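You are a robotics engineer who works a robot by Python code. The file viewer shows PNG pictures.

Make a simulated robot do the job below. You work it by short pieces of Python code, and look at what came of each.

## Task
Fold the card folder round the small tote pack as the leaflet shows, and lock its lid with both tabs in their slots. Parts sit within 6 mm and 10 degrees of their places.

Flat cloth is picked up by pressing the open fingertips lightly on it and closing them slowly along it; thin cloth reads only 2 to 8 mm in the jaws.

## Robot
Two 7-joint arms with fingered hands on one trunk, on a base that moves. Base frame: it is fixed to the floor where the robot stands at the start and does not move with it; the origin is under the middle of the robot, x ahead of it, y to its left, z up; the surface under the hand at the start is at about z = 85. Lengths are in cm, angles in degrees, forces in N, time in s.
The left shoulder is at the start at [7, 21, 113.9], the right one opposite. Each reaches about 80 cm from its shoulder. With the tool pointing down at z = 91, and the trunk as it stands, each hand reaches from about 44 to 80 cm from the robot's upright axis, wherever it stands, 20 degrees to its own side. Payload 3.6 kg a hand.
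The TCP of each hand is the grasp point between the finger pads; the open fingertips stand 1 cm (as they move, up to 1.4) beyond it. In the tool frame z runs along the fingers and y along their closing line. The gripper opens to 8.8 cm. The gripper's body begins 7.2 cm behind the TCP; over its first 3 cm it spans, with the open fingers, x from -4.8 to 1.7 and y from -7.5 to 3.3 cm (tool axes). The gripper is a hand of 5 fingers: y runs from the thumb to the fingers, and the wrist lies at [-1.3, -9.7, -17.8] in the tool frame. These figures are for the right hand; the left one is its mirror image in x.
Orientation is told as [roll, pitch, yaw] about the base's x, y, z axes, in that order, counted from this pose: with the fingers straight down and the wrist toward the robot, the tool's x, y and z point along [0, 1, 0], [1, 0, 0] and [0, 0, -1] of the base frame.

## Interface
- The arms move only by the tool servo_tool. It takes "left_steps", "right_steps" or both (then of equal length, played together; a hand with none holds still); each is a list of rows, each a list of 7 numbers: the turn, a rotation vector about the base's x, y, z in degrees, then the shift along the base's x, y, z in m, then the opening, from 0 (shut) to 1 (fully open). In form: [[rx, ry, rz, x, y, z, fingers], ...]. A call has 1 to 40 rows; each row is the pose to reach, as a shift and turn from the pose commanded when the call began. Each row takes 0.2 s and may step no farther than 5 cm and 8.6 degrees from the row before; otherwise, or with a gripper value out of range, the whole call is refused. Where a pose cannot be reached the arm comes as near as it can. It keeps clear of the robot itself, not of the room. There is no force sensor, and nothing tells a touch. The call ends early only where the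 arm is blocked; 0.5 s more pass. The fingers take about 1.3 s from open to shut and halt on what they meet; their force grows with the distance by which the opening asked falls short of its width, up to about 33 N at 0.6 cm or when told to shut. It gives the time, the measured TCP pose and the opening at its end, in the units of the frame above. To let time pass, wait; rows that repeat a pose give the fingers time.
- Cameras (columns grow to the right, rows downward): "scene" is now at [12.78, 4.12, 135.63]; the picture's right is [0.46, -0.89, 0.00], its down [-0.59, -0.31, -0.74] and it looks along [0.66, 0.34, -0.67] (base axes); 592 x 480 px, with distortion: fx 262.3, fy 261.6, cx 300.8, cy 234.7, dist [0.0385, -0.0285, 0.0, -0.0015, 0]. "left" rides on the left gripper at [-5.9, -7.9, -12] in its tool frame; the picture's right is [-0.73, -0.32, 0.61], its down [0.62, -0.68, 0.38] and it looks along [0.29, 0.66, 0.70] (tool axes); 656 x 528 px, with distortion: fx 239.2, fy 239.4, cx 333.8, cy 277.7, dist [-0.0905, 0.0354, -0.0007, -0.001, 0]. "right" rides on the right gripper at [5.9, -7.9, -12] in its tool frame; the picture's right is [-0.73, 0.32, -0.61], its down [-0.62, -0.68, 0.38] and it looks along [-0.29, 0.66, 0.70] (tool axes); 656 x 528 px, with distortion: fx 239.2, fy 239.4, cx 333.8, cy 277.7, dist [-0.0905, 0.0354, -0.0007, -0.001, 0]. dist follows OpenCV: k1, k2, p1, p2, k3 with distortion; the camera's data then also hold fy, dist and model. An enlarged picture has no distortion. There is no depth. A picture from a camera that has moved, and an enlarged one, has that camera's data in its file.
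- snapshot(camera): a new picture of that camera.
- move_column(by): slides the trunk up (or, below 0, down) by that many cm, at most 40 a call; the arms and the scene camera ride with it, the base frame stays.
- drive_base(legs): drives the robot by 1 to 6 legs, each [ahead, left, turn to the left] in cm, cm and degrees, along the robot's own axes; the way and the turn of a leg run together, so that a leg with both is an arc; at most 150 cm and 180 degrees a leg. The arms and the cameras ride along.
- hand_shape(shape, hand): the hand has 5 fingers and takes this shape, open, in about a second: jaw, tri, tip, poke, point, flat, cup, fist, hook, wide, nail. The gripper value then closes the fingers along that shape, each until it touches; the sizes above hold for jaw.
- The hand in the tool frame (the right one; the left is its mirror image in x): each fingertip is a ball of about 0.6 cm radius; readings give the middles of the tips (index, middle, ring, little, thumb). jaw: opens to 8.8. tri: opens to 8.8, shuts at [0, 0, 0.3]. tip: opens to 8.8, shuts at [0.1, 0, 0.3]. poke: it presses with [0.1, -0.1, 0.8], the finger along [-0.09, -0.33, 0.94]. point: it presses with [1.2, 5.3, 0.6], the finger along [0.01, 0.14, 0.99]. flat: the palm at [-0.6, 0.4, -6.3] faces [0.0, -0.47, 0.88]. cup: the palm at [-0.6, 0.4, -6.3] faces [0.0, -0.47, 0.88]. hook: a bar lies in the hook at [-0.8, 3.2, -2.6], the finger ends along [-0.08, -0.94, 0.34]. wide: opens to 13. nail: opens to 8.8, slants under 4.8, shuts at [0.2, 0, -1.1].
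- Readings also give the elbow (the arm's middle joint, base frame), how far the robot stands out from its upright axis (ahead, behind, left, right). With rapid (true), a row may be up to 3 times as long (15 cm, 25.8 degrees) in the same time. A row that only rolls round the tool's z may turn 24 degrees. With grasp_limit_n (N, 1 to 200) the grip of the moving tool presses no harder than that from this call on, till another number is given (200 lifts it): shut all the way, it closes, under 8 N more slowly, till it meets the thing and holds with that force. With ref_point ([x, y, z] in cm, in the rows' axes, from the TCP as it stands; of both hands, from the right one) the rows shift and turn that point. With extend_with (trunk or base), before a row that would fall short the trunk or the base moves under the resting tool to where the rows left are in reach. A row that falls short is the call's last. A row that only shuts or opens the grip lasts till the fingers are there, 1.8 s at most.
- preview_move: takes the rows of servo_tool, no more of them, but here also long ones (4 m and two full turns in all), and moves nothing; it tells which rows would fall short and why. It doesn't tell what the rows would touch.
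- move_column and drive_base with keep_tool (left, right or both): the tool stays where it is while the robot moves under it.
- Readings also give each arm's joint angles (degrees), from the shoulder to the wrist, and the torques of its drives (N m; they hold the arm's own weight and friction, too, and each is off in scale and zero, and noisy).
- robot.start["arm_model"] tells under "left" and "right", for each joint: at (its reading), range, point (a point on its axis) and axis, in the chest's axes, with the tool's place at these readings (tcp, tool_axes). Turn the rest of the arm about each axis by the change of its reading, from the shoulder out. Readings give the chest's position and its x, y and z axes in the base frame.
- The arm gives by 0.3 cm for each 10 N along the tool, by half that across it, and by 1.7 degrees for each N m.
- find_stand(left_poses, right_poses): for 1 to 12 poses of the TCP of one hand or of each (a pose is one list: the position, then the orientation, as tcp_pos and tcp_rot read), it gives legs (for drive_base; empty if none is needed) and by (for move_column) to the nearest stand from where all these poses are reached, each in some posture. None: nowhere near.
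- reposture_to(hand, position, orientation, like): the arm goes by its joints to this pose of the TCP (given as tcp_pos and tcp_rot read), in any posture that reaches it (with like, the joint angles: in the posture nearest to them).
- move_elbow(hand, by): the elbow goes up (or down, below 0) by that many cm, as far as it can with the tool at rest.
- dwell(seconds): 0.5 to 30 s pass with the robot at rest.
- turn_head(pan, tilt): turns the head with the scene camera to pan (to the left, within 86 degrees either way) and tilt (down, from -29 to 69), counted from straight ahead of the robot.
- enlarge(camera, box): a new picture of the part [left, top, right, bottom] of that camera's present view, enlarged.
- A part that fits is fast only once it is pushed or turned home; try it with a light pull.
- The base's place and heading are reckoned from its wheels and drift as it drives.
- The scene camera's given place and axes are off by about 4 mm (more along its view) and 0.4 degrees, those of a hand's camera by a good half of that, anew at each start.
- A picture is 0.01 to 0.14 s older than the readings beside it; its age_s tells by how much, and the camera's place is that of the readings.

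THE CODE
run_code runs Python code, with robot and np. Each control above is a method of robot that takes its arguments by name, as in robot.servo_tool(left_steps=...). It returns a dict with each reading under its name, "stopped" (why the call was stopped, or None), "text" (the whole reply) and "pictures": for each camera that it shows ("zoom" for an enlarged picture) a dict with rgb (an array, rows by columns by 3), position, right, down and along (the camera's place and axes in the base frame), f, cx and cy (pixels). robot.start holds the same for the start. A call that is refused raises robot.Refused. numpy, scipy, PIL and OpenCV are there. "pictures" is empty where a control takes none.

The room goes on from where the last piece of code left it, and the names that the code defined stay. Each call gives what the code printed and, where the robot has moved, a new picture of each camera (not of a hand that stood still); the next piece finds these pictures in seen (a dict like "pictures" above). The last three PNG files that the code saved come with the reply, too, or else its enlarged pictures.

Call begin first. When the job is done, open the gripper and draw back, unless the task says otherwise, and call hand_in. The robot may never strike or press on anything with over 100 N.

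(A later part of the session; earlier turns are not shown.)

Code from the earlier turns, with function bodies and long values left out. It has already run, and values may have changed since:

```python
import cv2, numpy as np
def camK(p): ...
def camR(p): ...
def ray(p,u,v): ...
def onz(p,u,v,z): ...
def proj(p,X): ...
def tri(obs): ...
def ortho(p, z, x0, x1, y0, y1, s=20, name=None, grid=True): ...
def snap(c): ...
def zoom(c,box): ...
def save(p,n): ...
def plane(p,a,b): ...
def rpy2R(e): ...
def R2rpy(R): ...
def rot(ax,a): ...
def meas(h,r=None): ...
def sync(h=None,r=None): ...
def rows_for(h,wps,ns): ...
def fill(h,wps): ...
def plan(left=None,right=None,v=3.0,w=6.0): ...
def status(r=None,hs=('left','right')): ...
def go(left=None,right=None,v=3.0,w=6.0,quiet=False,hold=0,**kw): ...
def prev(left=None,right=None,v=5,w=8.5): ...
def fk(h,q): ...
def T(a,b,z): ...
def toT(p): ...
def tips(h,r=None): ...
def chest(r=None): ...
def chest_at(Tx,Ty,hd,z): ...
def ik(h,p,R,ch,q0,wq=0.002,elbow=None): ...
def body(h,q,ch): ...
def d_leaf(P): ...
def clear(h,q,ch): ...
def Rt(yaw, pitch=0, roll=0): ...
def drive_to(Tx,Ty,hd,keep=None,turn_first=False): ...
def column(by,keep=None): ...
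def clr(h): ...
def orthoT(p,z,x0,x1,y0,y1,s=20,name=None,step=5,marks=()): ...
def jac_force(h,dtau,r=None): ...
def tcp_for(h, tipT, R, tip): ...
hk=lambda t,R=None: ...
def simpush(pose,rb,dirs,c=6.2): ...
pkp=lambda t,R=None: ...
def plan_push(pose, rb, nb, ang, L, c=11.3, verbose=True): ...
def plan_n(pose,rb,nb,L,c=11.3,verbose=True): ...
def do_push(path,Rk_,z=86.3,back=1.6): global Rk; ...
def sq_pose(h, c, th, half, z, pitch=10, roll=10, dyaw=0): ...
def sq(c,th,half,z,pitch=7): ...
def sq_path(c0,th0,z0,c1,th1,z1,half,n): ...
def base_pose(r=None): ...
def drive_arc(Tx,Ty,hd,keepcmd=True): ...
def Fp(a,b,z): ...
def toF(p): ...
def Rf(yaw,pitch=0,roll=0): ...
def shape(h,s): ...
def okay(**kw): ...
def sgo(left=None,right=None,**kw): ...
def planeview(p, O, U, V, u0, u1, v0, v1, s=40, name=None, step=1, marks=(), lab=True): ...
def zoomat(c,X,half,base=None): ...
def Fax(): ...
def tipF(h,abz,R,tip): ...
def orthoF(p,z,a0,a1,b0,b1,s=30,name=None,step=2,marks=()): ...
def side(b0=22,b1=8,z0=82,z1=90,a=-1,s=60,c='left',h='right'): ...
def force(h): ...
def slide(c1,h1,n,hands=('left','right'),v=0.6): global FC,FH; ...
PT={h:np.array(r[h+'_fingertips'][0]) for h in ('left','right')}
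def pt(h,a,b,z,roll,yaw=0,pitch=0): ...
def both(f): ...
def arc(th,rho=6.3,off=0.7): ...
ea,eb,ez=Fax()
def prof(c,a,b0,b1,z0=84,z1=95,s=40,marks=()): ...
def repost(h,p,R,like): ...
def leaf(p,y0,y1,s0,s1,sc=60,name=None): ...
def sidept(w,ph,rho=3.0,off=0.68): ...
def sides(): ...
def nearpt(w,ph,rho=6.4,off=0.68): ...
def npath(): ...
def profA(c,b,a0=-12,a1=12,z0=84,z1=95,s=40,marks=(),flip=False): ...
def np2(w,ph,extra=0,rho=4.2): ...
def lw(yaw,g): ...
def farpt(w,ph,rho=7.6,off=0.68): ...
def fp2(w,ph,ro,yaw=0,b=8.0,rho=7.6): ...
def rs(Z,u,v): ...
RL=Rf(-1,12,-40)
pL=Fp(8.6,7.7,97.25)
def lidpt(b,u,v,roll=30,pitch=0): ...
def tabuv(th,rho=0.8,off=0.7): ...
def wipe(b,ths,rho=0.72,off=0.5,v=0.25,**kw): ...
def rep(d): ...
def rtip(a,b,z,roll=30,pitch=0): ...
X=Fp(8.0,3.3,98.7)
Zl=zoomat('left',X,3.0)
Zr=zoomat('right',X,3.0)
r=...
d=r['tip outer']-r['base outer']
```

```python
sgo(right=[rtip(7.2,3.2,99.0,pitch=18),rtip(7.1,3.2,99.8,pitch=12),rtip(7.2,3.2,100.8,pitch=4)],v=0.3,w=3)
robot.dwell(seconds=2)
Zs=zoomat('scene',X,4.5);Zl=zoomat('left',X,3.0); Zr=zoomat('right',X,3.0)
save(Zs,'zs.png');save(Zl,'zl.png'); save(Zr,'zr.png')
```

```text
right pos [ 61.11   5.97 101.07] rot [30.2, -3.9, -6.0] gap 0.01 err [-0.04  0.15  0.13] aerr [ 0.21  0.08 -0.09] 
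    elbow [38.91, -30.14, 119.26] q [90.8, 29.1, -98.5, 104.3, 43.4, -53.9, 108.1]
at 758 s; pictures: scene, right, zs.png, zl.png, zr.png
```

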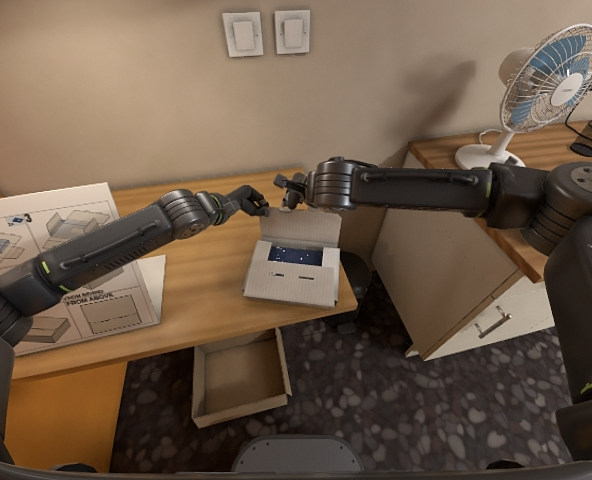

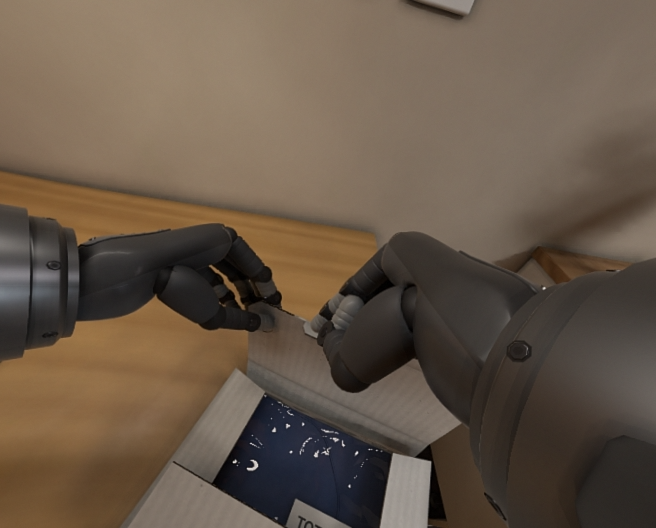

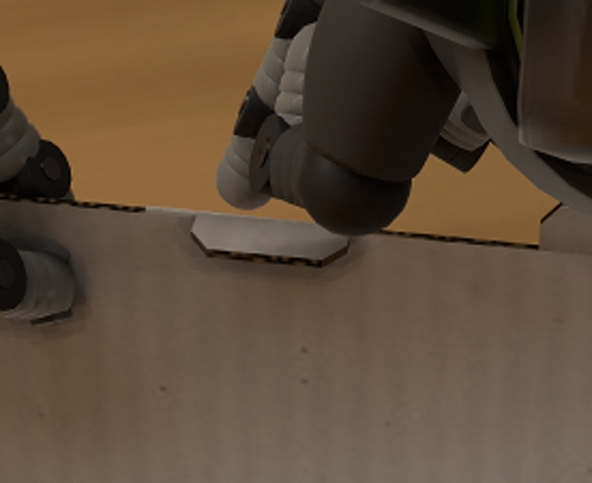

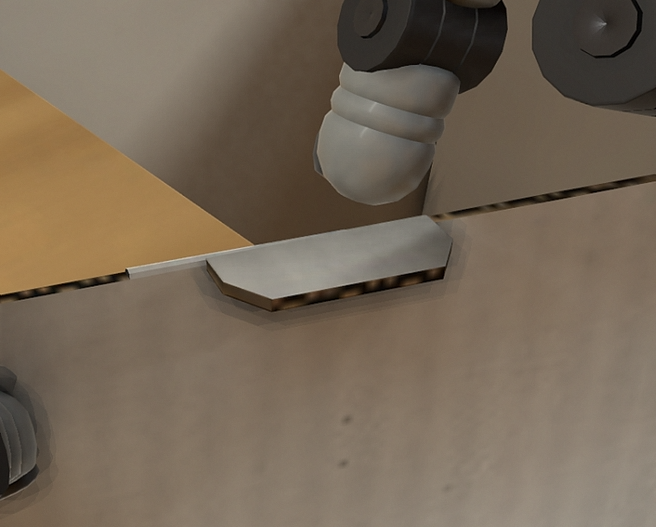

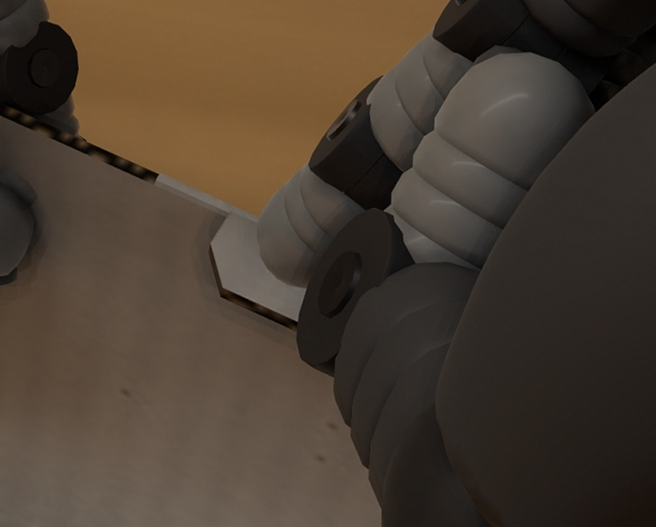

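```python
r=rep({'tip outer':[(Zs,211,249),(Zl,273,298),(Zr,223,288)],'base outer':[(Zs,197,214),(Zl,207,259),(Zr,231,213)],'crease end':[(Zs,146,209),(Zl,129,273),(Zr,157,179)]})
d=r['tip outer']-r['base outer']; print(d,np.degrees(np.arctan2(-d[0]+0.087*d[1],d[2])))
# pose that puts the right camera on the hinge line, to the right
def campose(h,C,R):
    off=np.array([5.9 if h=='right' else -5.9,-7.9,-12.]); return (C-R@off,R)
R=Rf(45,0,35)
for R in (Rf(75,25,10),Rf(60,10,20),Rf(50,0,30),Rf(40,0,40)):
    p,_=campose('right',Fp(5.8,-25,101),R); print(np.round(toF(p),1), np.round(toF(Fp(0,0,0)+R@np.array([-0.29,0.66,0.70])),2))
```

```text
tip outer       [ 6.98  4.63 99.41] [0.24 0.08 0.32]  hands [ 7.2   4.43 99.04][0.15 0.15]
base outer      [ 7.96  4.9  99.36] [0.3  0.06 0.35]  hands [ 8.24  4.67 98.92][0.14 0.14]
crease end      [ 8.08  5.84 99.37] [0.32 0.04 0.35]  hands [ 8.35  5.63 98.95][0.13 0.13]
[-1.04 -0.24  0.12] 83.09473612484238
[ 12.7 -13.8  92.7] [ 0.39  0.84 -0.39]
[ 12.1 -17.   89.3] [ 0.42  0.66 -0.63]
[ 10.2 -18.4  87.7] [ 0.35  0.57 -0.75]
[  9.8 -17.5  88. ] [ 0.36  0.6  -0.72]
at 758 s; pictures: none, as the robot has not moved
```

```python
sgo(right=[rtip(7.4,3.0,101.8,pitch=0),rtip(9.2,-3.2,101.6,pitch=-5),rtip(9.2,-3.2,99.6,pitch=-5)],v=1.2)
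print(np.round(toF(tips('right')[0]),2))
X=Fp(7.7,-3.3,99.2)
Zs=zoomat('scene',X,4.5);Zl=zoomat('left',X,3.2); Zr=zoomat('right',X,3.2)
save(Zs,'zs.png');save(Zl,'zl.png'); save(Zr,'zr.png')
```

```text
right pos [63.02 -0.66 99.83] rot [30.0, 5.2, -5.8] gap 0.01 err [-0.05 -0.05  0.06] aerr [0.02 0.2  0.1 ] 
    elbow [36.98, -33.31, 119.79] q [90.9, 36.5, -98.6, 98.1, 62.2, -47.3, 90.6]
[ 8.98 -3.23 99.6 ]
at 761 s; pictures: scene, right, zs.png, zl.png, zr.png
```

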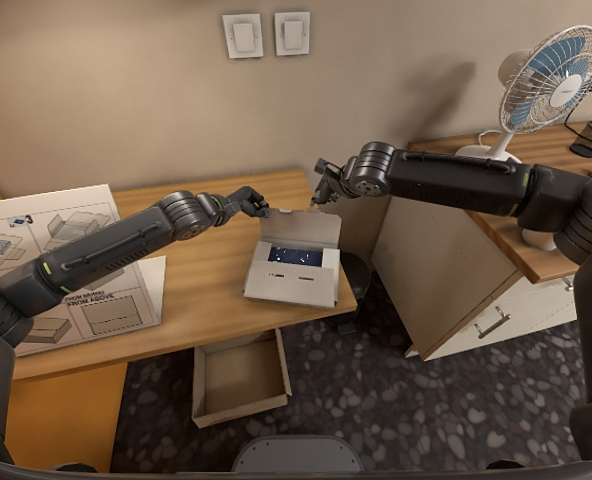

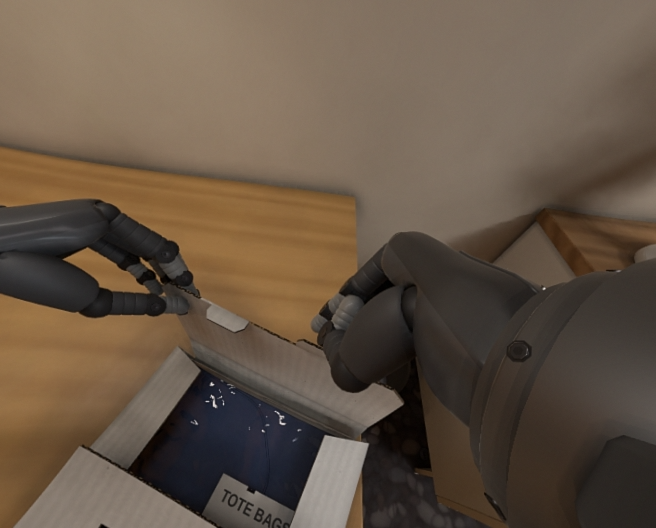

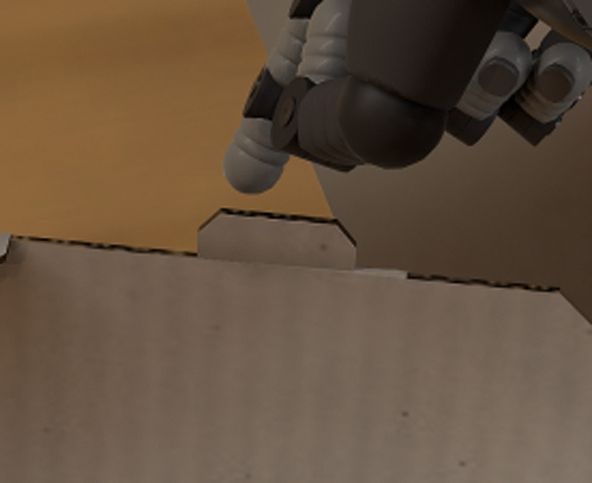

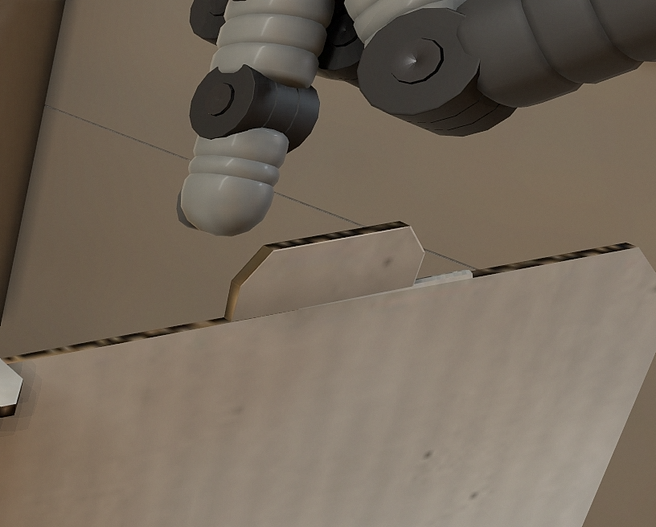

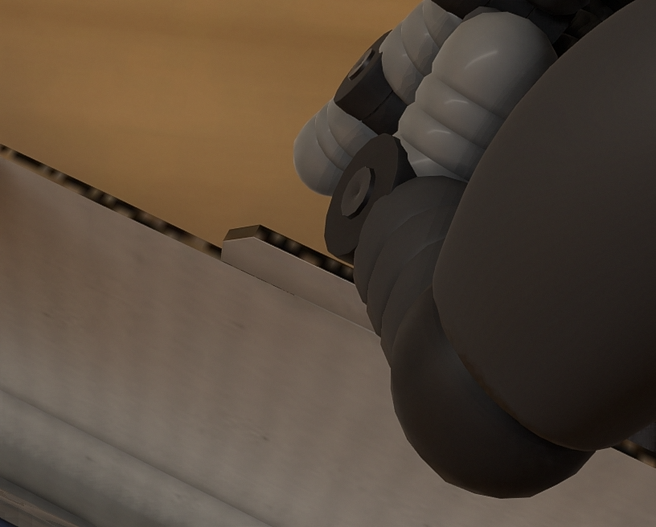

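```python
r=rep({'ball':[(Zs,253,165),(Zl,227,192),(Zr,327,160)],'top inner':[(Zs,221,214),(Zl,272,249),(Zr,256,236)],'base inner':[(Zs,198,258),(Zl,230,322),(Zr,221,259)]})
print(r['ball']-r['base inner'], r['top inner']-r['base inner'])
```

```text
ball            [ 8.86 -2.59 99.99] [0.27 0.1  0.36]  hands [ 8.92 -2.8  99.79][0.2 0.2]
top inner       [ 7.59 -2.02 99.91] [0.32 0.04 0.35]  hands [ 7.66 -2.28 99.69][0.14 0.14]
base inner      [ 7.53 -1.61 98.86] [0.31 0.03 0.34]  hands [ 7.59 -1.85 98.64][0.13 0.13]
[ 1.33 -0.95  1.15] [ 0.06 -0.43  1.05]
at 761 s; pictures: none, as the robot has not moved
```

```python
b=-3.2
sgo(right=[rtip(8.6,b,99.5,pitch=-10),rtip(8.1,b,99.55,pitch=-10),rtip(7.6,b,99.6,pitch=-8),rtip(7.1,b,99.55,pitch=-4)],v=0.2,w=3)
print(np.round(toF(tips('right')[0]),2))
X=Fp(7.2,-3.3,99.0)
Zs=zoomat('scene',X,4.5);Zl=zoomat('left',X,3.2); Zr=zoomat('right',X,3.2)
save(Zs,'zs.png');save(Zl,'zl.png'); save(Zr,'zr.png')
```

```text
right pos [61.   -0.68 99.74] rot [29.8, 4.0, -5.9] gap 0.01 err [ 0.03 -0.1   0.03] aerr [-0.2   0.02  0.01] 
    elbow [36.14, -34.55, 119.76] q [91.4, 38.5, -99.6, 104.1, 57.4, -48.5, 96.1]
[ 7.06 -3.31 99.53]
at 764 s; pictures: scene, right, zs.png, zl.png, zr.png
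```

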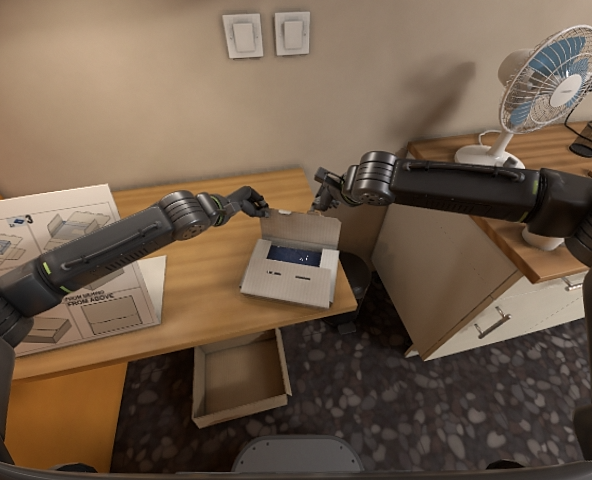

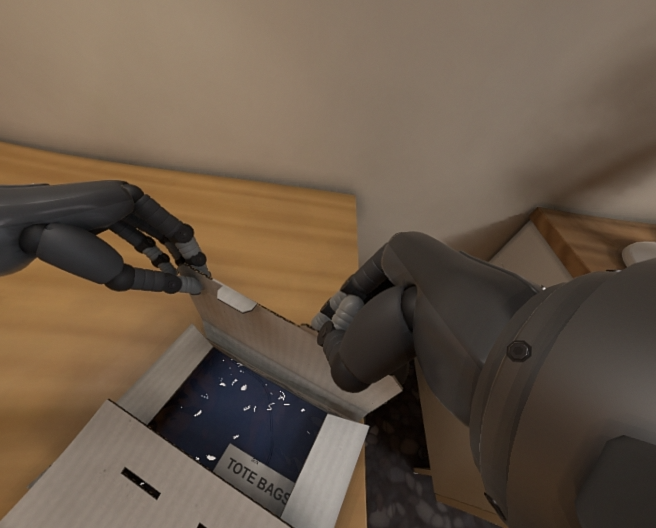

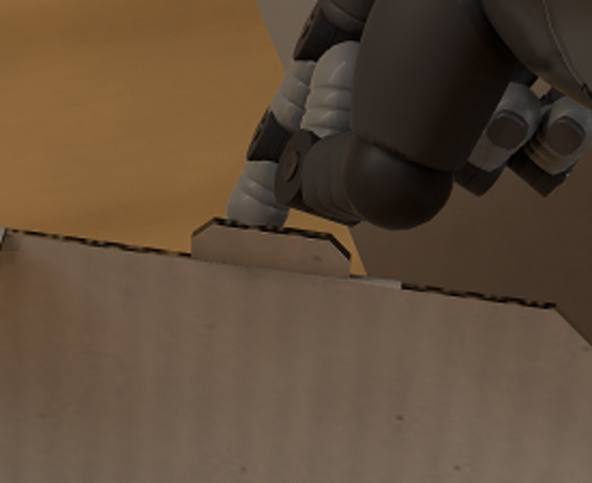

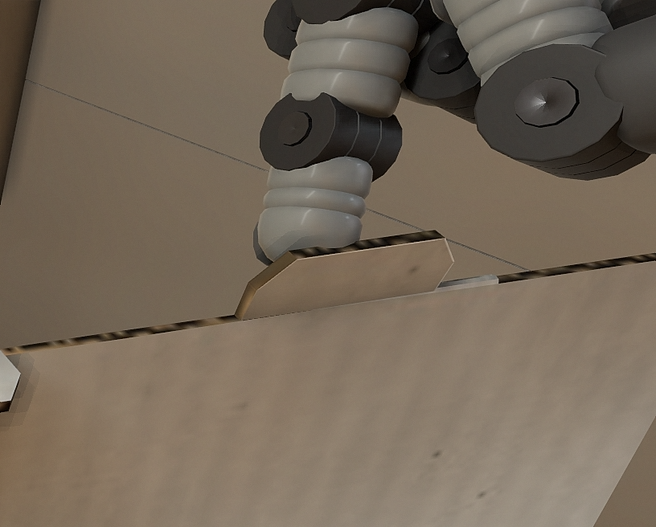

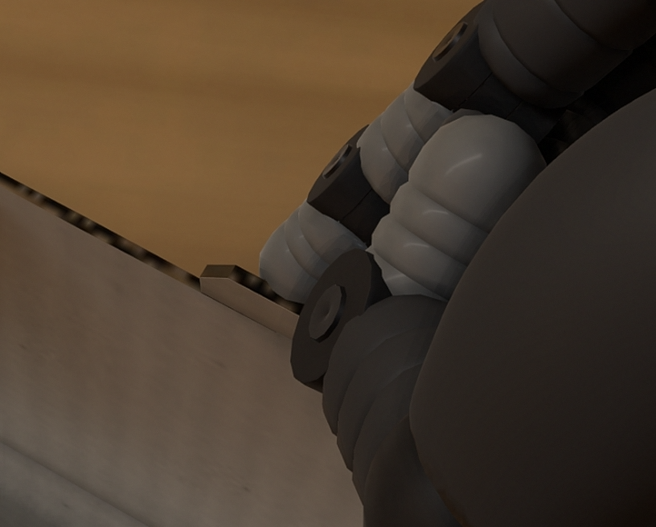

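```python
r=rep({'ball':[(Zs,256,212),(Zl,307,232),(Zr,295,268)],'top inner':[(Zs,217,224),(Zl,298,258),(Zr,231,278)],'base inner':[(Zs,191,258),(Zl,242,320),(Zr,200,291)]})
print(r['ball']-r['base inner'], r['top inner']-r['base inner'])
print([np.round(toF(t),2) for t in tips('left')])
```

```text
ball            [ 6.95 -2.61 99.82] [0.3  0.17 0.45]  hands [ 7.01 -2.83 99.58][0.28 0.28]
top inner       [ 6.54 -1.91 99.88] [0.34 0.13 0.46]  hands [ 6.59 -2.16 99.61][0.25 0.25]
base inner      [ 6.68 -1.48 98.89] [0.36 0.12 0.46]  hands [ 6.76 -1.76 98.6 ][0.24 0.24]
[ 0.25 -1.08  0.97] [-0.16 -0.41  1.01]
[array([ 9.06,  7.22, 97.5 ]), array([ 9.23,  8.12, 96.61]), array([ 9.47,  9.41, 95.82]), array([ 9.21, 11.1 , 95.84]), array([ 8.13,  7.57, 96.98])]
at 764 s; pictures: none, as the robot has not moved
```

```python
sgo(right=[rtip(8.2,b,99.55,pitch=-6),rtip(9.2,b,99.8,pitch=-6)],v=0.3,quiet=True)
RR=Rf(-9,10,40)
sgo(right=[rtip(9.2,-5,103,pitch=0),(Fp(7.3,-13,105),RR)],v=2)
shape('right','jaw')
go(right=[(Fp(7.3,-13,105),RR,0.55)],hold=2)
X=Fp(7.3,-5,98)
Zs=zoomat('scene',X,7);Zl=zoomat('left',X,6); Zr=zoomat('right',X,6)
save(Zs,'zs.png');save(Zl,'zl.png'); save(Zr,'zr.png')
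```

```text
right pos [ 61.29  -9.92 104.93] rot [39.8, -9.9, -9.8] gap 0.01 err [ 0.09  0.16 -0.07] aerr [-0.18  0.13  0.07] 
    elbow [28.37, -42.33, 118.75] q [87.8, 59.5, -94.1, 115.5, 41.9, -37.0, 100.3]
right pos [ 61.28  -9.92 104.94] rot [39.8, -9.9, -9.8] gap 4.85 err [ 0.08  0.16 -0.06] aerr [-0.18  0.13  0.07] 
    elbow [28.37, -42.33, 118.75] q [87.8, 59.5, -94.1, 115.5, 41.9, -37.1, 100.3]
at 771 s; pictures: scene, right, zs.png, zl.png, zr.png
```

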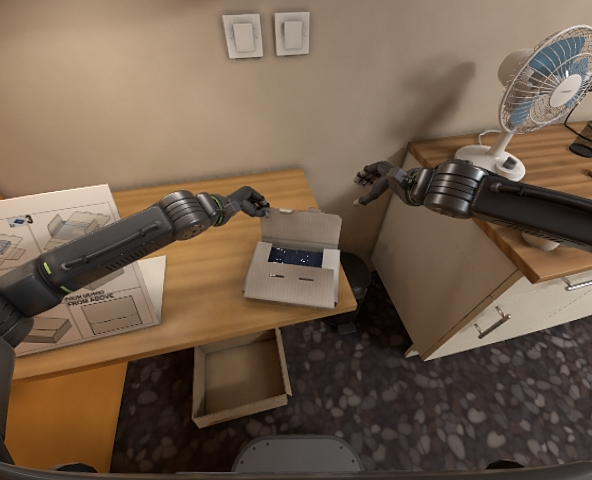

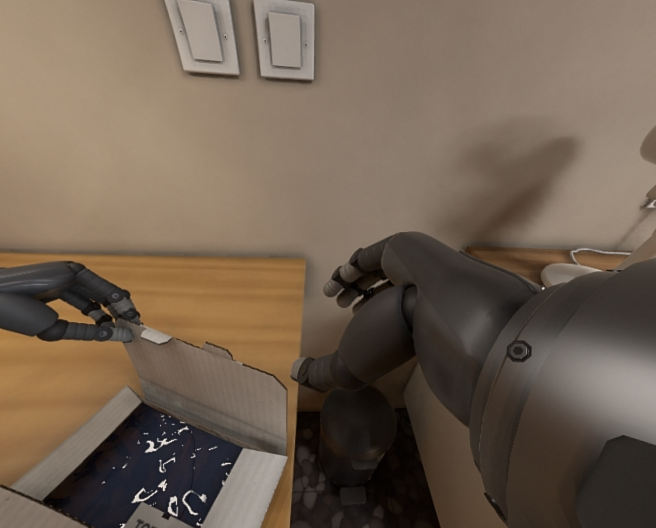

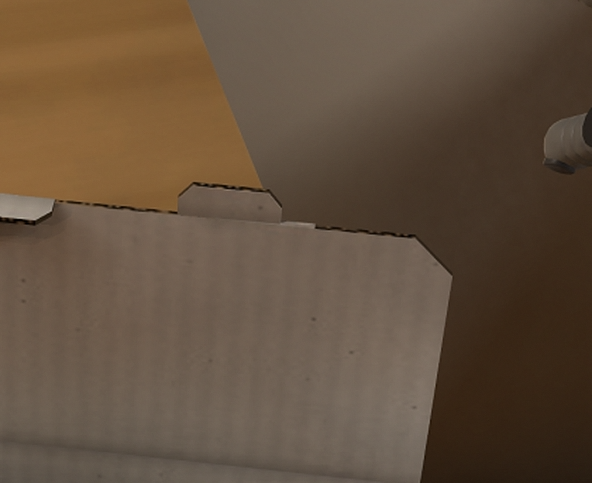

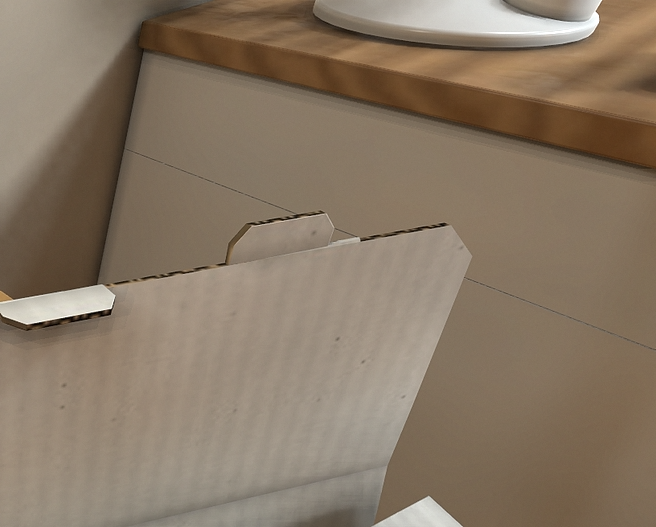

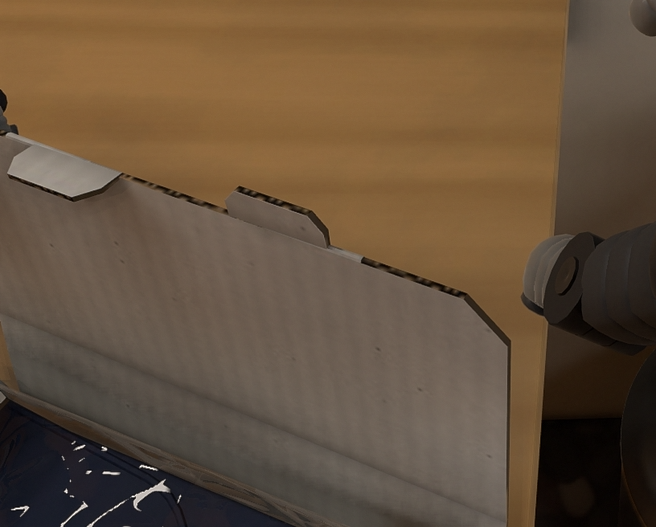

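```python
r=rep({'corner top':[(Zs,415,239),(Zl,449,226),(Zr,461,297)],'corner low':[(Zs,452,278),(Zl,471,255),(Zr,507,348)],'crease end':[(Zs,314,228),(Zl,360,241),(Zr,361,264)],'spot':[(Zs,314,319),(Zl,338,339),(Zr,378,349)],'spot2':[(Zs,352,352),(Zl,363,362),(Zr,420,390)],'spot3':[(Zs,414,407),(Zl,404,397),(Zr,489,456)],'Ltab base':[(Zs,55,200),(Zl,104,285),(Zr,121,174)]})
P_=np.array([r[k] for k in r if k!='Ltab base']+[r['Ltab base']]); A=np.c_[np.ones(len(P_)),P_[:,1],P_[:,2]-98.7]
c=np.linalg.lstsq(A,P_[:,0],rcond=None)[0]; print(c,np.degrees(np.arctan(c[1:])))
```

```text
corner top      [ 6.77 -8.44 98.56] [0.28 0.03 0.27]  hands [ 6.73 -8.61 98.46][0.1 0.1]
corner low      [ 6.41 -9.63 97.4 ] [0.29 0.09 0.34]  hands [ 6.38 -9.84 97.29][0.17 0.17]
crease end      [ 7.14 -5.62 98.6 ] [0.34 0.07 0.34]  hands [ 7.1  -5.84 98.49][0.14 0.14]
spot            [ 6.6  -5.8  95.46] [0.31 0.08 0.32]  hands [ 6.58 -6.01 95.35][0.14 0.14]
spot2           [ 6.28 -6.99 94.37] [0.31 0.07 0.33]  hands [ 6.26 -7.2  94.23][0.15 0.15]
spot3           [ 5.71 -9.   92.57] [0.31 0.08 0.34]  hands [ 5.7  -9.22 92.41][0.15 0.15]
Ltab base       [ 8.17  1.8  98.77] [0.36 0.15 0.27]  hands [ 8.14  1.57 98.68][0.07 0.07]
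[7.93 0.13 0.16] [7.67 8.97]
at 771 s; pictures: none, as the robot has not moved
```

```python
RR=Rf(-10,8,40); pR=Fp(6.9,-7.4,97.1)
sgo(right=[(pR-RR[:,2]*4,RR,0.55),(pR,RR,0.55)],v=1.2)
go(right=[(pR,RR,0.25)],hold=3)
print([np.round(toF(t),2) for t in tips('right')])
X=Fp(7,-7,97.5)
Zl=zoomat('left',X,5); Zr=zoomat('right',X,5); save(Zl,'zl.png'); save(Zr,'zr.png')
```

```text
right pos [60.92 -4.34 97.04] rot [39.9, -8.0, -10.8] gap 4.96 err [ 0.03  0.14 -0.06] aerr [-0.1   0.02  0.09] 
    elbow [31.71, -38.95, 114.09] q [76.1, 49.4, -93.5, 112.4, 24.0, -41.2, 114.1]
right pos [60.91 -4.36 97.03] rot [39.9, -8.0, -10.8] gap 2.08 err [ 0.02  0.12 -0.07] aerr [-0.1   0.02  0.09] 
    elbow [31.71, -38.95, 114.09] q [76.1, 49.4, -93.5, 112.4, 24.0, -41.2, 114.1]
[array([ 8.7 , -6.96, 97.3 ]), array([ 8.56, -8.13, 96.45]), array([ 8.52, -9.31, 95.82]), array([  8.4 , -10.96,  95.77]), array([ 5.24, -6.86, 96.54])]
at 775 s; pictures: scene, right, zl.png, zr.png
```

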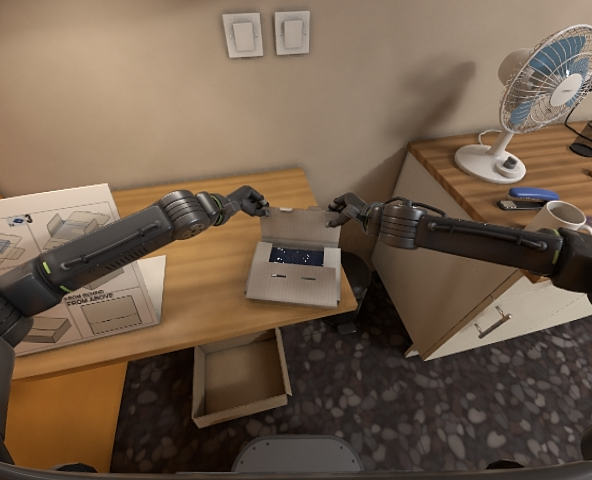

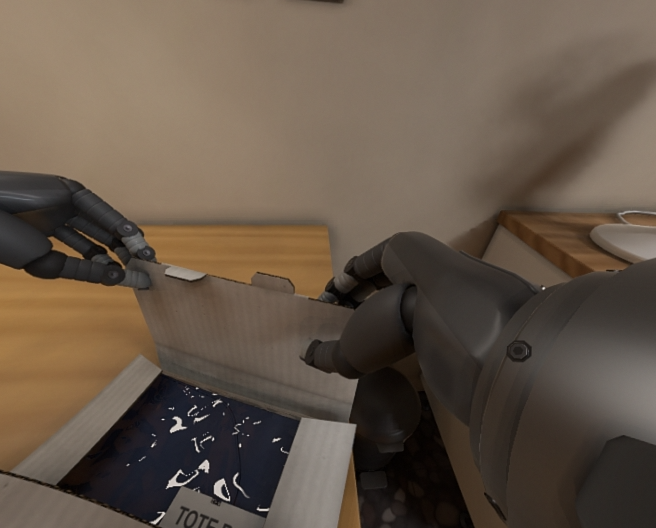

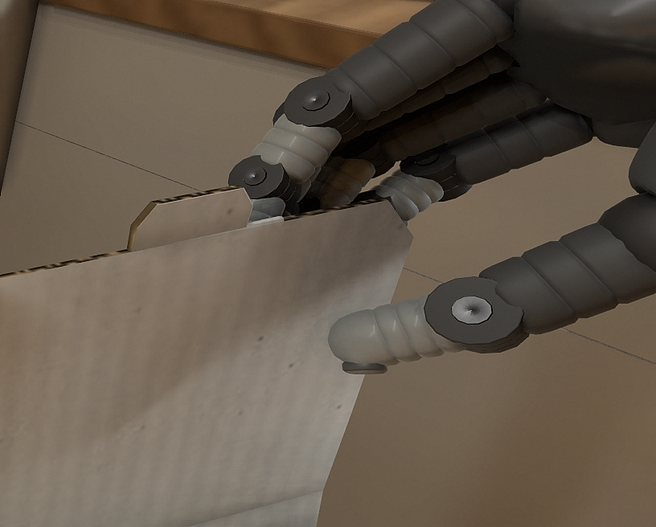

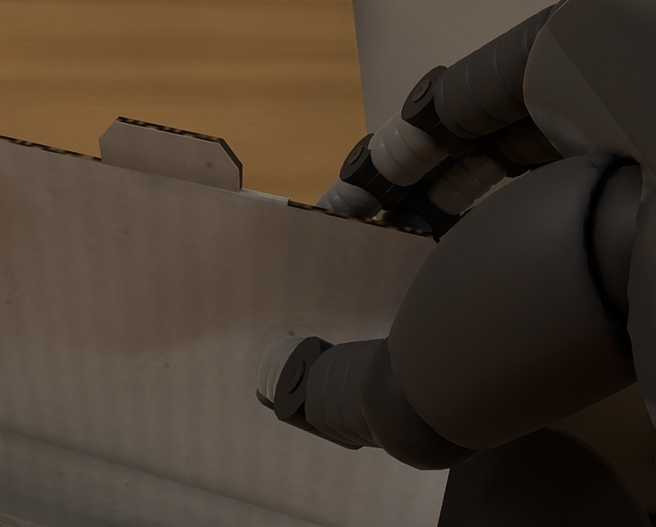

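```python
pR=Fp(7.0,-7.4,97.1)
go(right=[(pR,RR,0.12)],hold=2,grasp_limit_n=7,quiet=True)
go(right=[(pR,RR,0.0)],hold=4,grasp_limit_n=7,quiet=True)
go(right=[(pR,RR,0.0)],hold=2,grasp_limit_n=16)
print([np.round(toF(t),2) for t in tips('right')])
Zs=zoomat('scene',Fp(0,0,92),17); save(Zs,'a.png')
go(left=[(pL,RL,0.2)],hold=3,quiet=True)
go(left=[(pL,RL,0.45)],hold=2,quiet=True)
sgo(left=[(pL+ez*5+Fax()[1]*1.0,RL,0.45),(Fp(8,6,107),Rf(-5,0,-30),0.45)],v=1.5)
print(clr('left'))
Zs=zoomat('scene',Fp(0,0,92),17); save(Zs,'b.png')
```

```text
right pos [60.87 -4.38 97.15] rot [40.0, -8.0, -10.8] gap 0.05 err [-0.12  0.1   0.05] aerr [ 0.  -0.   0.1] 
    elbow [32.32, -38.88, 113.99] q [76.2, 49.3, -93.5, 112.1, 24.2, -41.0, 113.9]
[array([ 7.5 , -6.91, 97.32]), array([ 7.23, -7.98, 96.31]), array([ 7.12, -9.1 , 95.64]), array([  6.82, -10.61,  95.68]), array([ 6.47, -7.11, 96.95])]
left pos [ 62.22   8.96 106.91] rot [-30.0, 0.2, -5.9] gap 3.79 err [ 0.02  0.06 -0.09] aerr [ 0.02  0.2  -0.  ] 
    elbow [36.07, 42.67, 115.33] q [77.2, 40.8, -68.7, 101.2, 67.2, -60.7, 65.0]
[ 6.68 26.96 24.22]
at 784 s; pictures: scene, right, left, a.png, b.png
```

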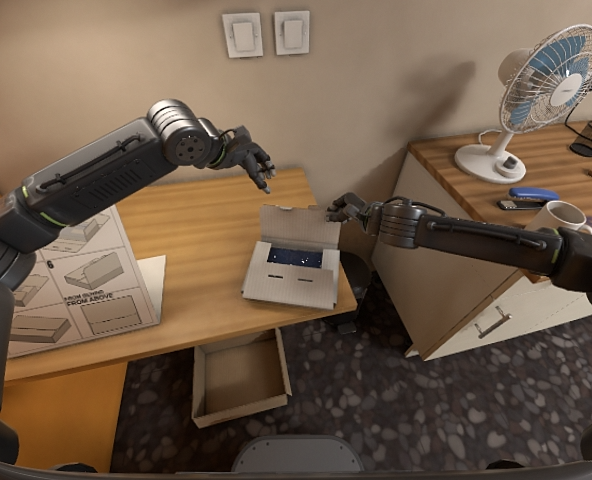

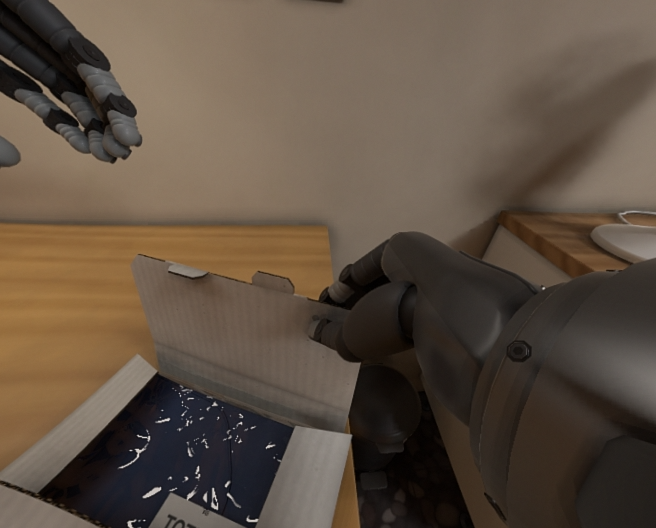

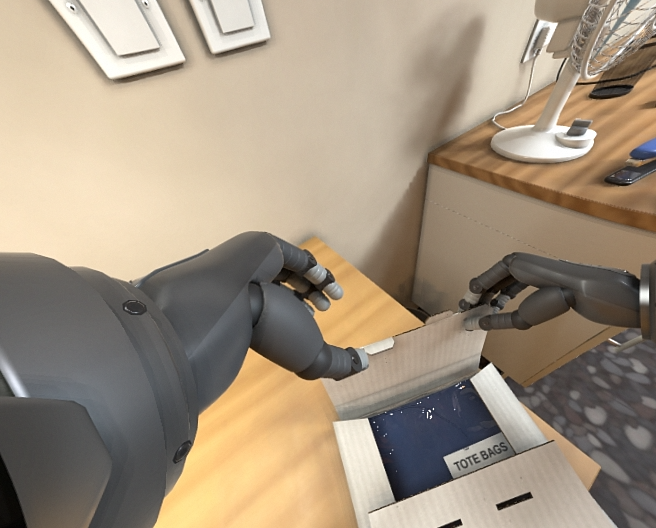

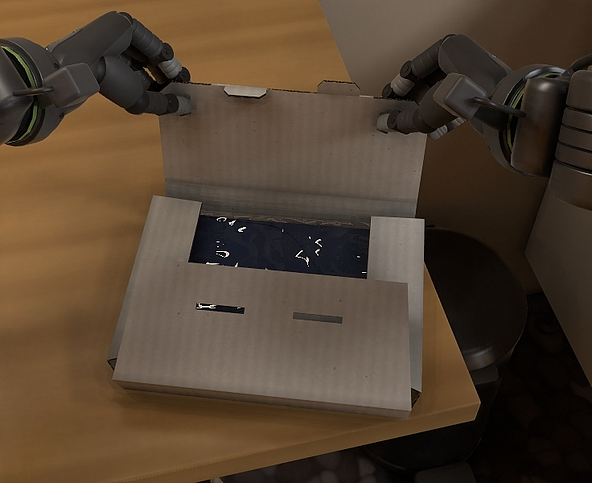

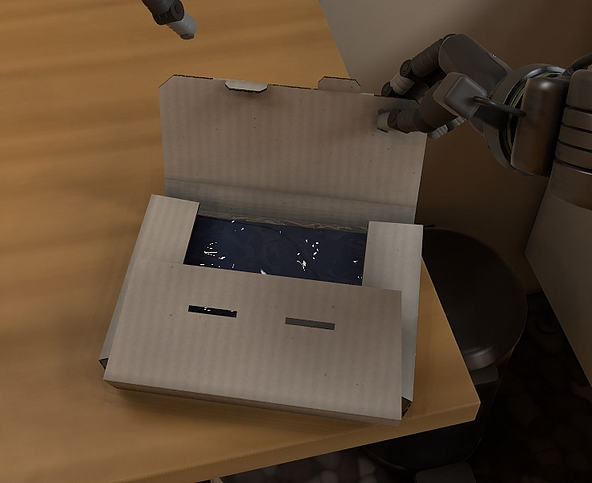

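```python
RR=Rf(0,10,40); pR=Fp(10.6,-5.6,97.15)
sgo(right=[(pR,RR,0.0)],v=0.3,w=1.0)
shape('left','poke'); robot.dwell(seconds=1)
r=go(left=[(Fp(9,4,106),Rf(0,-8,-30),1.0)],hold=3)
print(r['left_fingertips'])
Zs=zoomat('scene',Fp(2,1,92),17); Zl=zoomat('left',Fp(8,0,94),13); Zr=zoomat('right',Fp(8,2,94),12)
save(Zs,'zs.png');save(Zl,'zl.png'); save(Zr,'zr.png')
```

```text
right pos [64.43 -2.75 97.33] rot [40.2, -9.9, -1.3] gap 0.03 err [-0.19 -0.01  0.18] aerr [ 0.2   0.1  -0.37] 
    elbow [34.04, -36.33, 115.48] q [81.2, 43.9, -98.5, 99.3, 35.0, -25.6, 101.1]
left pos [ 63.11   6.95 105.89] rot [-30.1, 8.0, -0.9] gap 0.01 err [-0.06  0.06 -0.11] aerr [-0.1   0.    0.01] 
    elbow [37.71, 39.34, 115.21] q [78.7, 34.3, -69.8, 94.2, 68.7, -66.4, 70.2]
[[-0.2, 0.03, 0.18], [0.76, -0.34, -3.99], [2.11, -0.63, -4.58], [3.09, -0.87, -5.28], [-0.44, -0.33, -3.44]]
at 791 s; pictures: scene, right, left, zs.png, zl.png, zr.png
```

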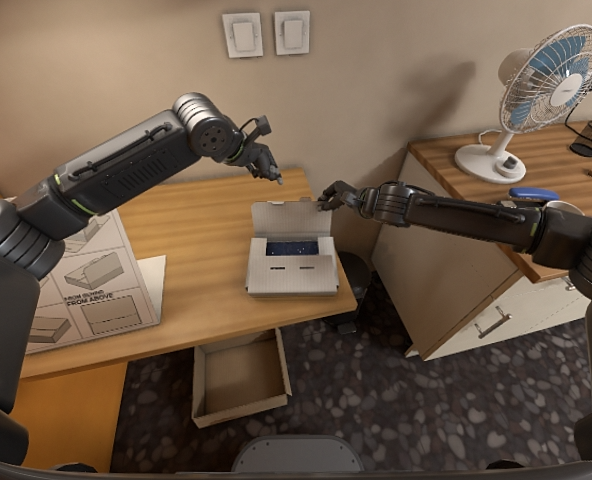

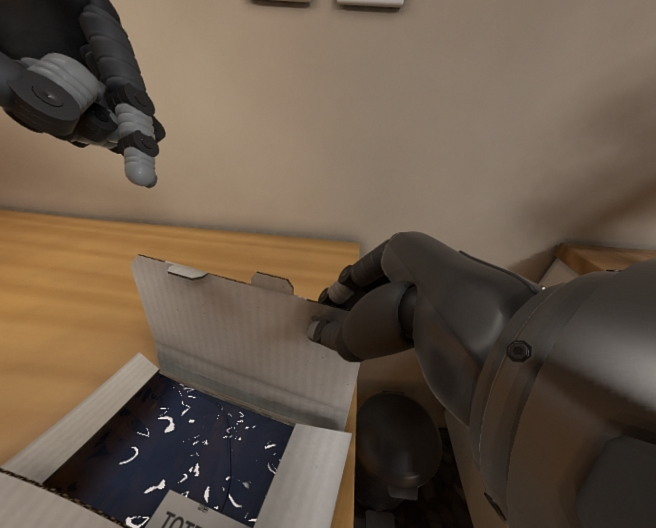

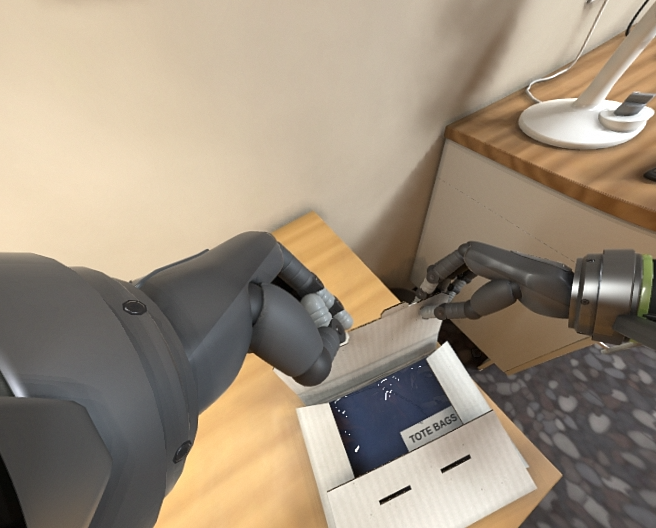

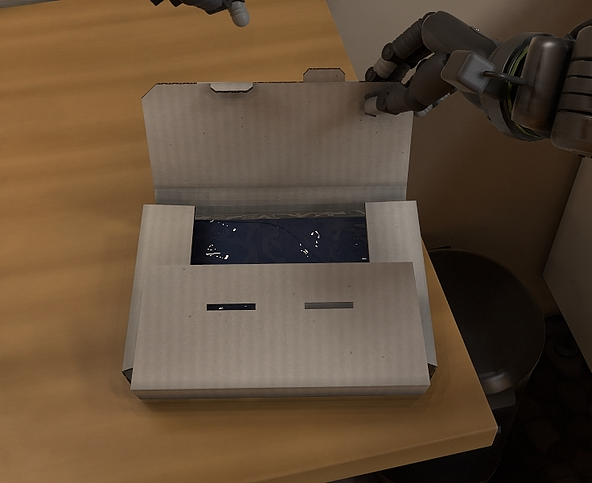

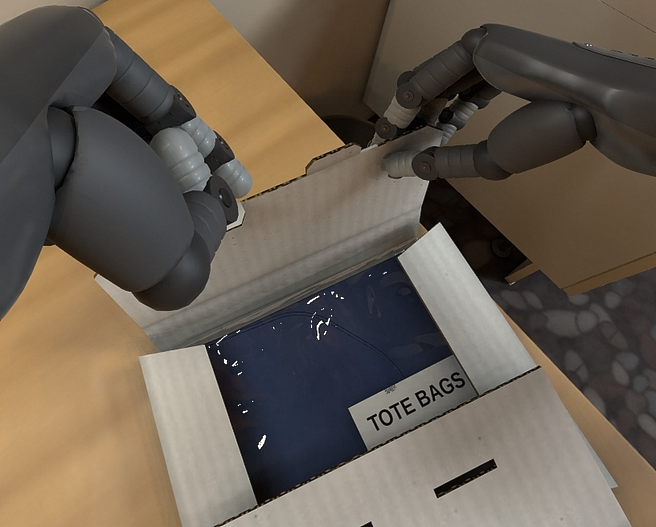

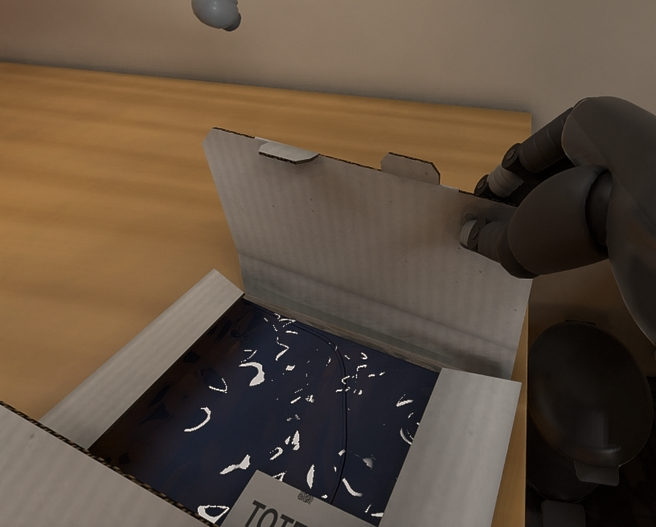

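```python
PT['left']=np.array([-0.2,0.05,0.22])
def ltip(a,b,z,roll=30,pitch=0,yaw=0):
    R=Rf(yaw,pitch,-roll); return (Fp(a,b,z)-R@PT['left'],R)
b=-1.5
sgo(left=[ltip(12.4,b,102.5,pitch=-5),ltip(12.3,b,99.8,pitch=-5)],v=1.2)
print(np.round(toF(tips('left')[0]),2))
X=Fp(10.8,b,99.2)
Zs=zoomat('scene',X,4.5);Zl=zoomat('left',X,3.2); Zr=zoomat('right',X,3.2)
save(Zs,'zs.png');save(Zl,'zl.png'); save(Zr,'zr.png')
```

```text
left pos [66.33  1.6  99.84] rot [-30.0, 5.4, -0.9] gap 0.01 err [-0.02 -0.02 -0.05] aerr [ 0.01  0.4  -0.  ] 
    elbow [39.57, 34.26, 112.95] q [74.6, 23.9, -74.1, 82.9, 59.6, -57.9, 70.8]
[12.27 -1.5  99.78]
at 794 s; pictures: scene, left, zs.png, zl.png, zr.png
```

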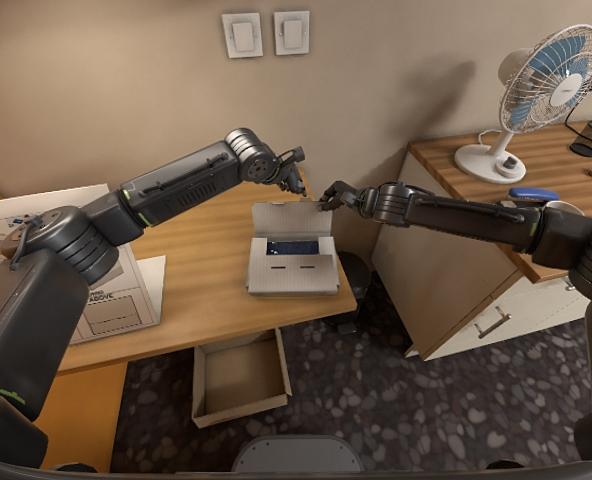

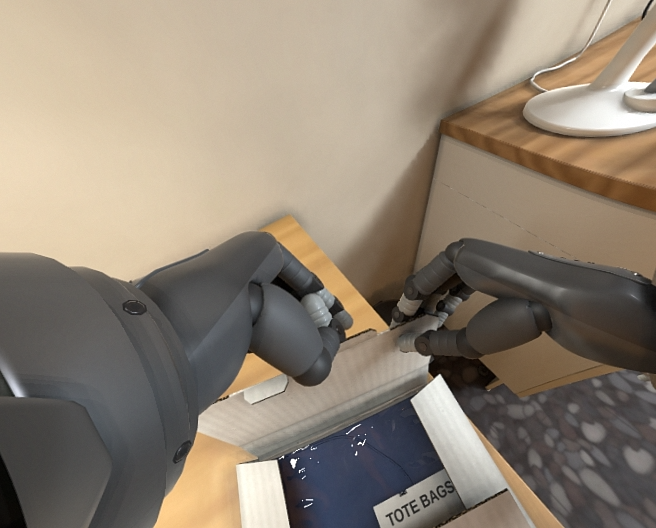

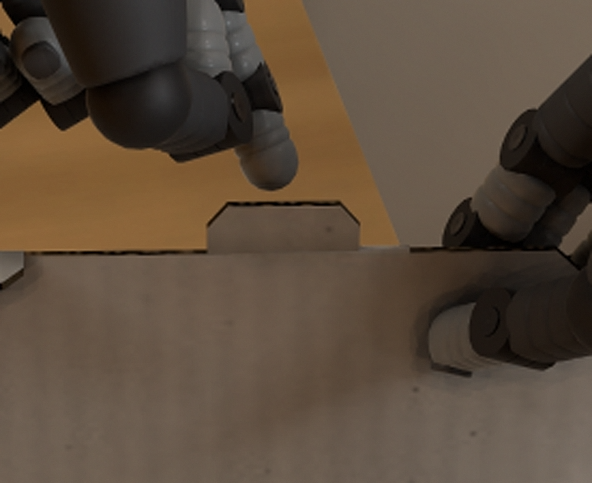

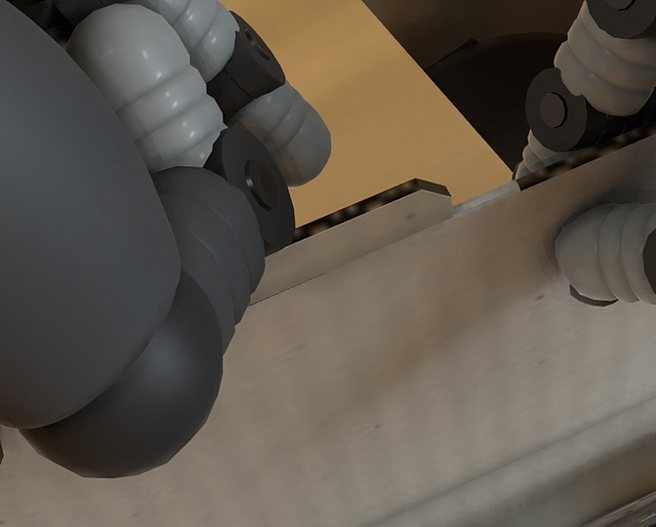

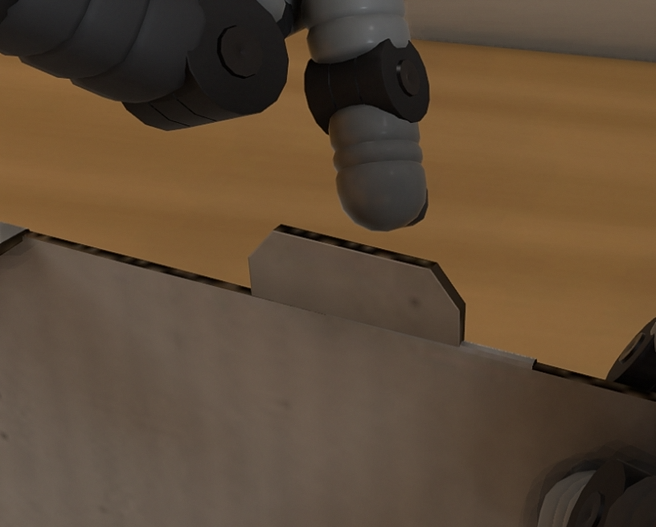

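```python
r=rep({'ball':[(Zs,270,163),(Zl,296,150),(Zr,381,187)],'top outer':[(Zs,339,206),(Zl,419,191),(Zr,430,268)],'base outer':[(Zs,359,250),(Zl,452,217),(Zr,460,346)],'crease end':[(Zs,410,249),(Zl,518,186),(Zr,535,365)]})
print(r['ball']-r['base outer'], r['top outer']-r['base outer'], r['crease end']-r['base outer'])
```

```text
ball            [12.24 -1.29 99.77] [0.55 0.36 0.26]  hands [12.06 -1.57 99.72][0.1 0.1]
top outer       [11.09 -2.58 99.65] [0.51 0.29 0.3 ]  hands [11.   -2.82 99.5 ][0.11 0.11]
base outer      [10.95 -3.01 98.66] [0.51 0.27 0.33]  hands [10.89 -3.24 98.45][0.12 0.12]
crease end      [10.98 -4.01 98.67] [0.51 0.25 0.35]  hands [10.95 -4.24 98.42][0.12 0.12]
[1.17 1.67 1.26] [0.11 0.42 1.04] [ 0.07 -1.01 -0.04]
at 794 s; pictures: none, as the robot has not moved
```

```python
b=-1.7
sgo(left=[ltip(11.9,b,99.55,pitch=-10),ltip(11.3,b,99.6,pitch=-10),ltip(10.8,b,99.6,pitch=-8),ltip(10.4,b,99.55,pitch=-5),ltip(10.1,b,99.45,pitch=-2)],v=0.2,w=3)
print(np.round(toF(tips('left')[0]),2))
X=Fp(10.4,b,98.9)
Zs=zoomat('scene',X,4.5);Zl=zoomat('left',X,3.2); Zr=zoomat('right',X,3.2)
save(Zs,'zs.png');save(Zl,'zl.png'); save(Zr,'zr.png')
```

```text
left pos [64.26  1.41 99.62] rot [-29.8, 2.2, -0.6] gap 0.01 err [ 0.12 -0.05  0.08] aerr [0.2  0.2  0.29] 
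    elbow [38.79, 35.78, 112.51] q [74.0, 27.0, -76.4, 91.3, 53.3, -57.3, 78.1]
[10.39 -1.8  99.45]
at 798 s; pictures: scene, left, zs.png, zl.png, zr.png
```

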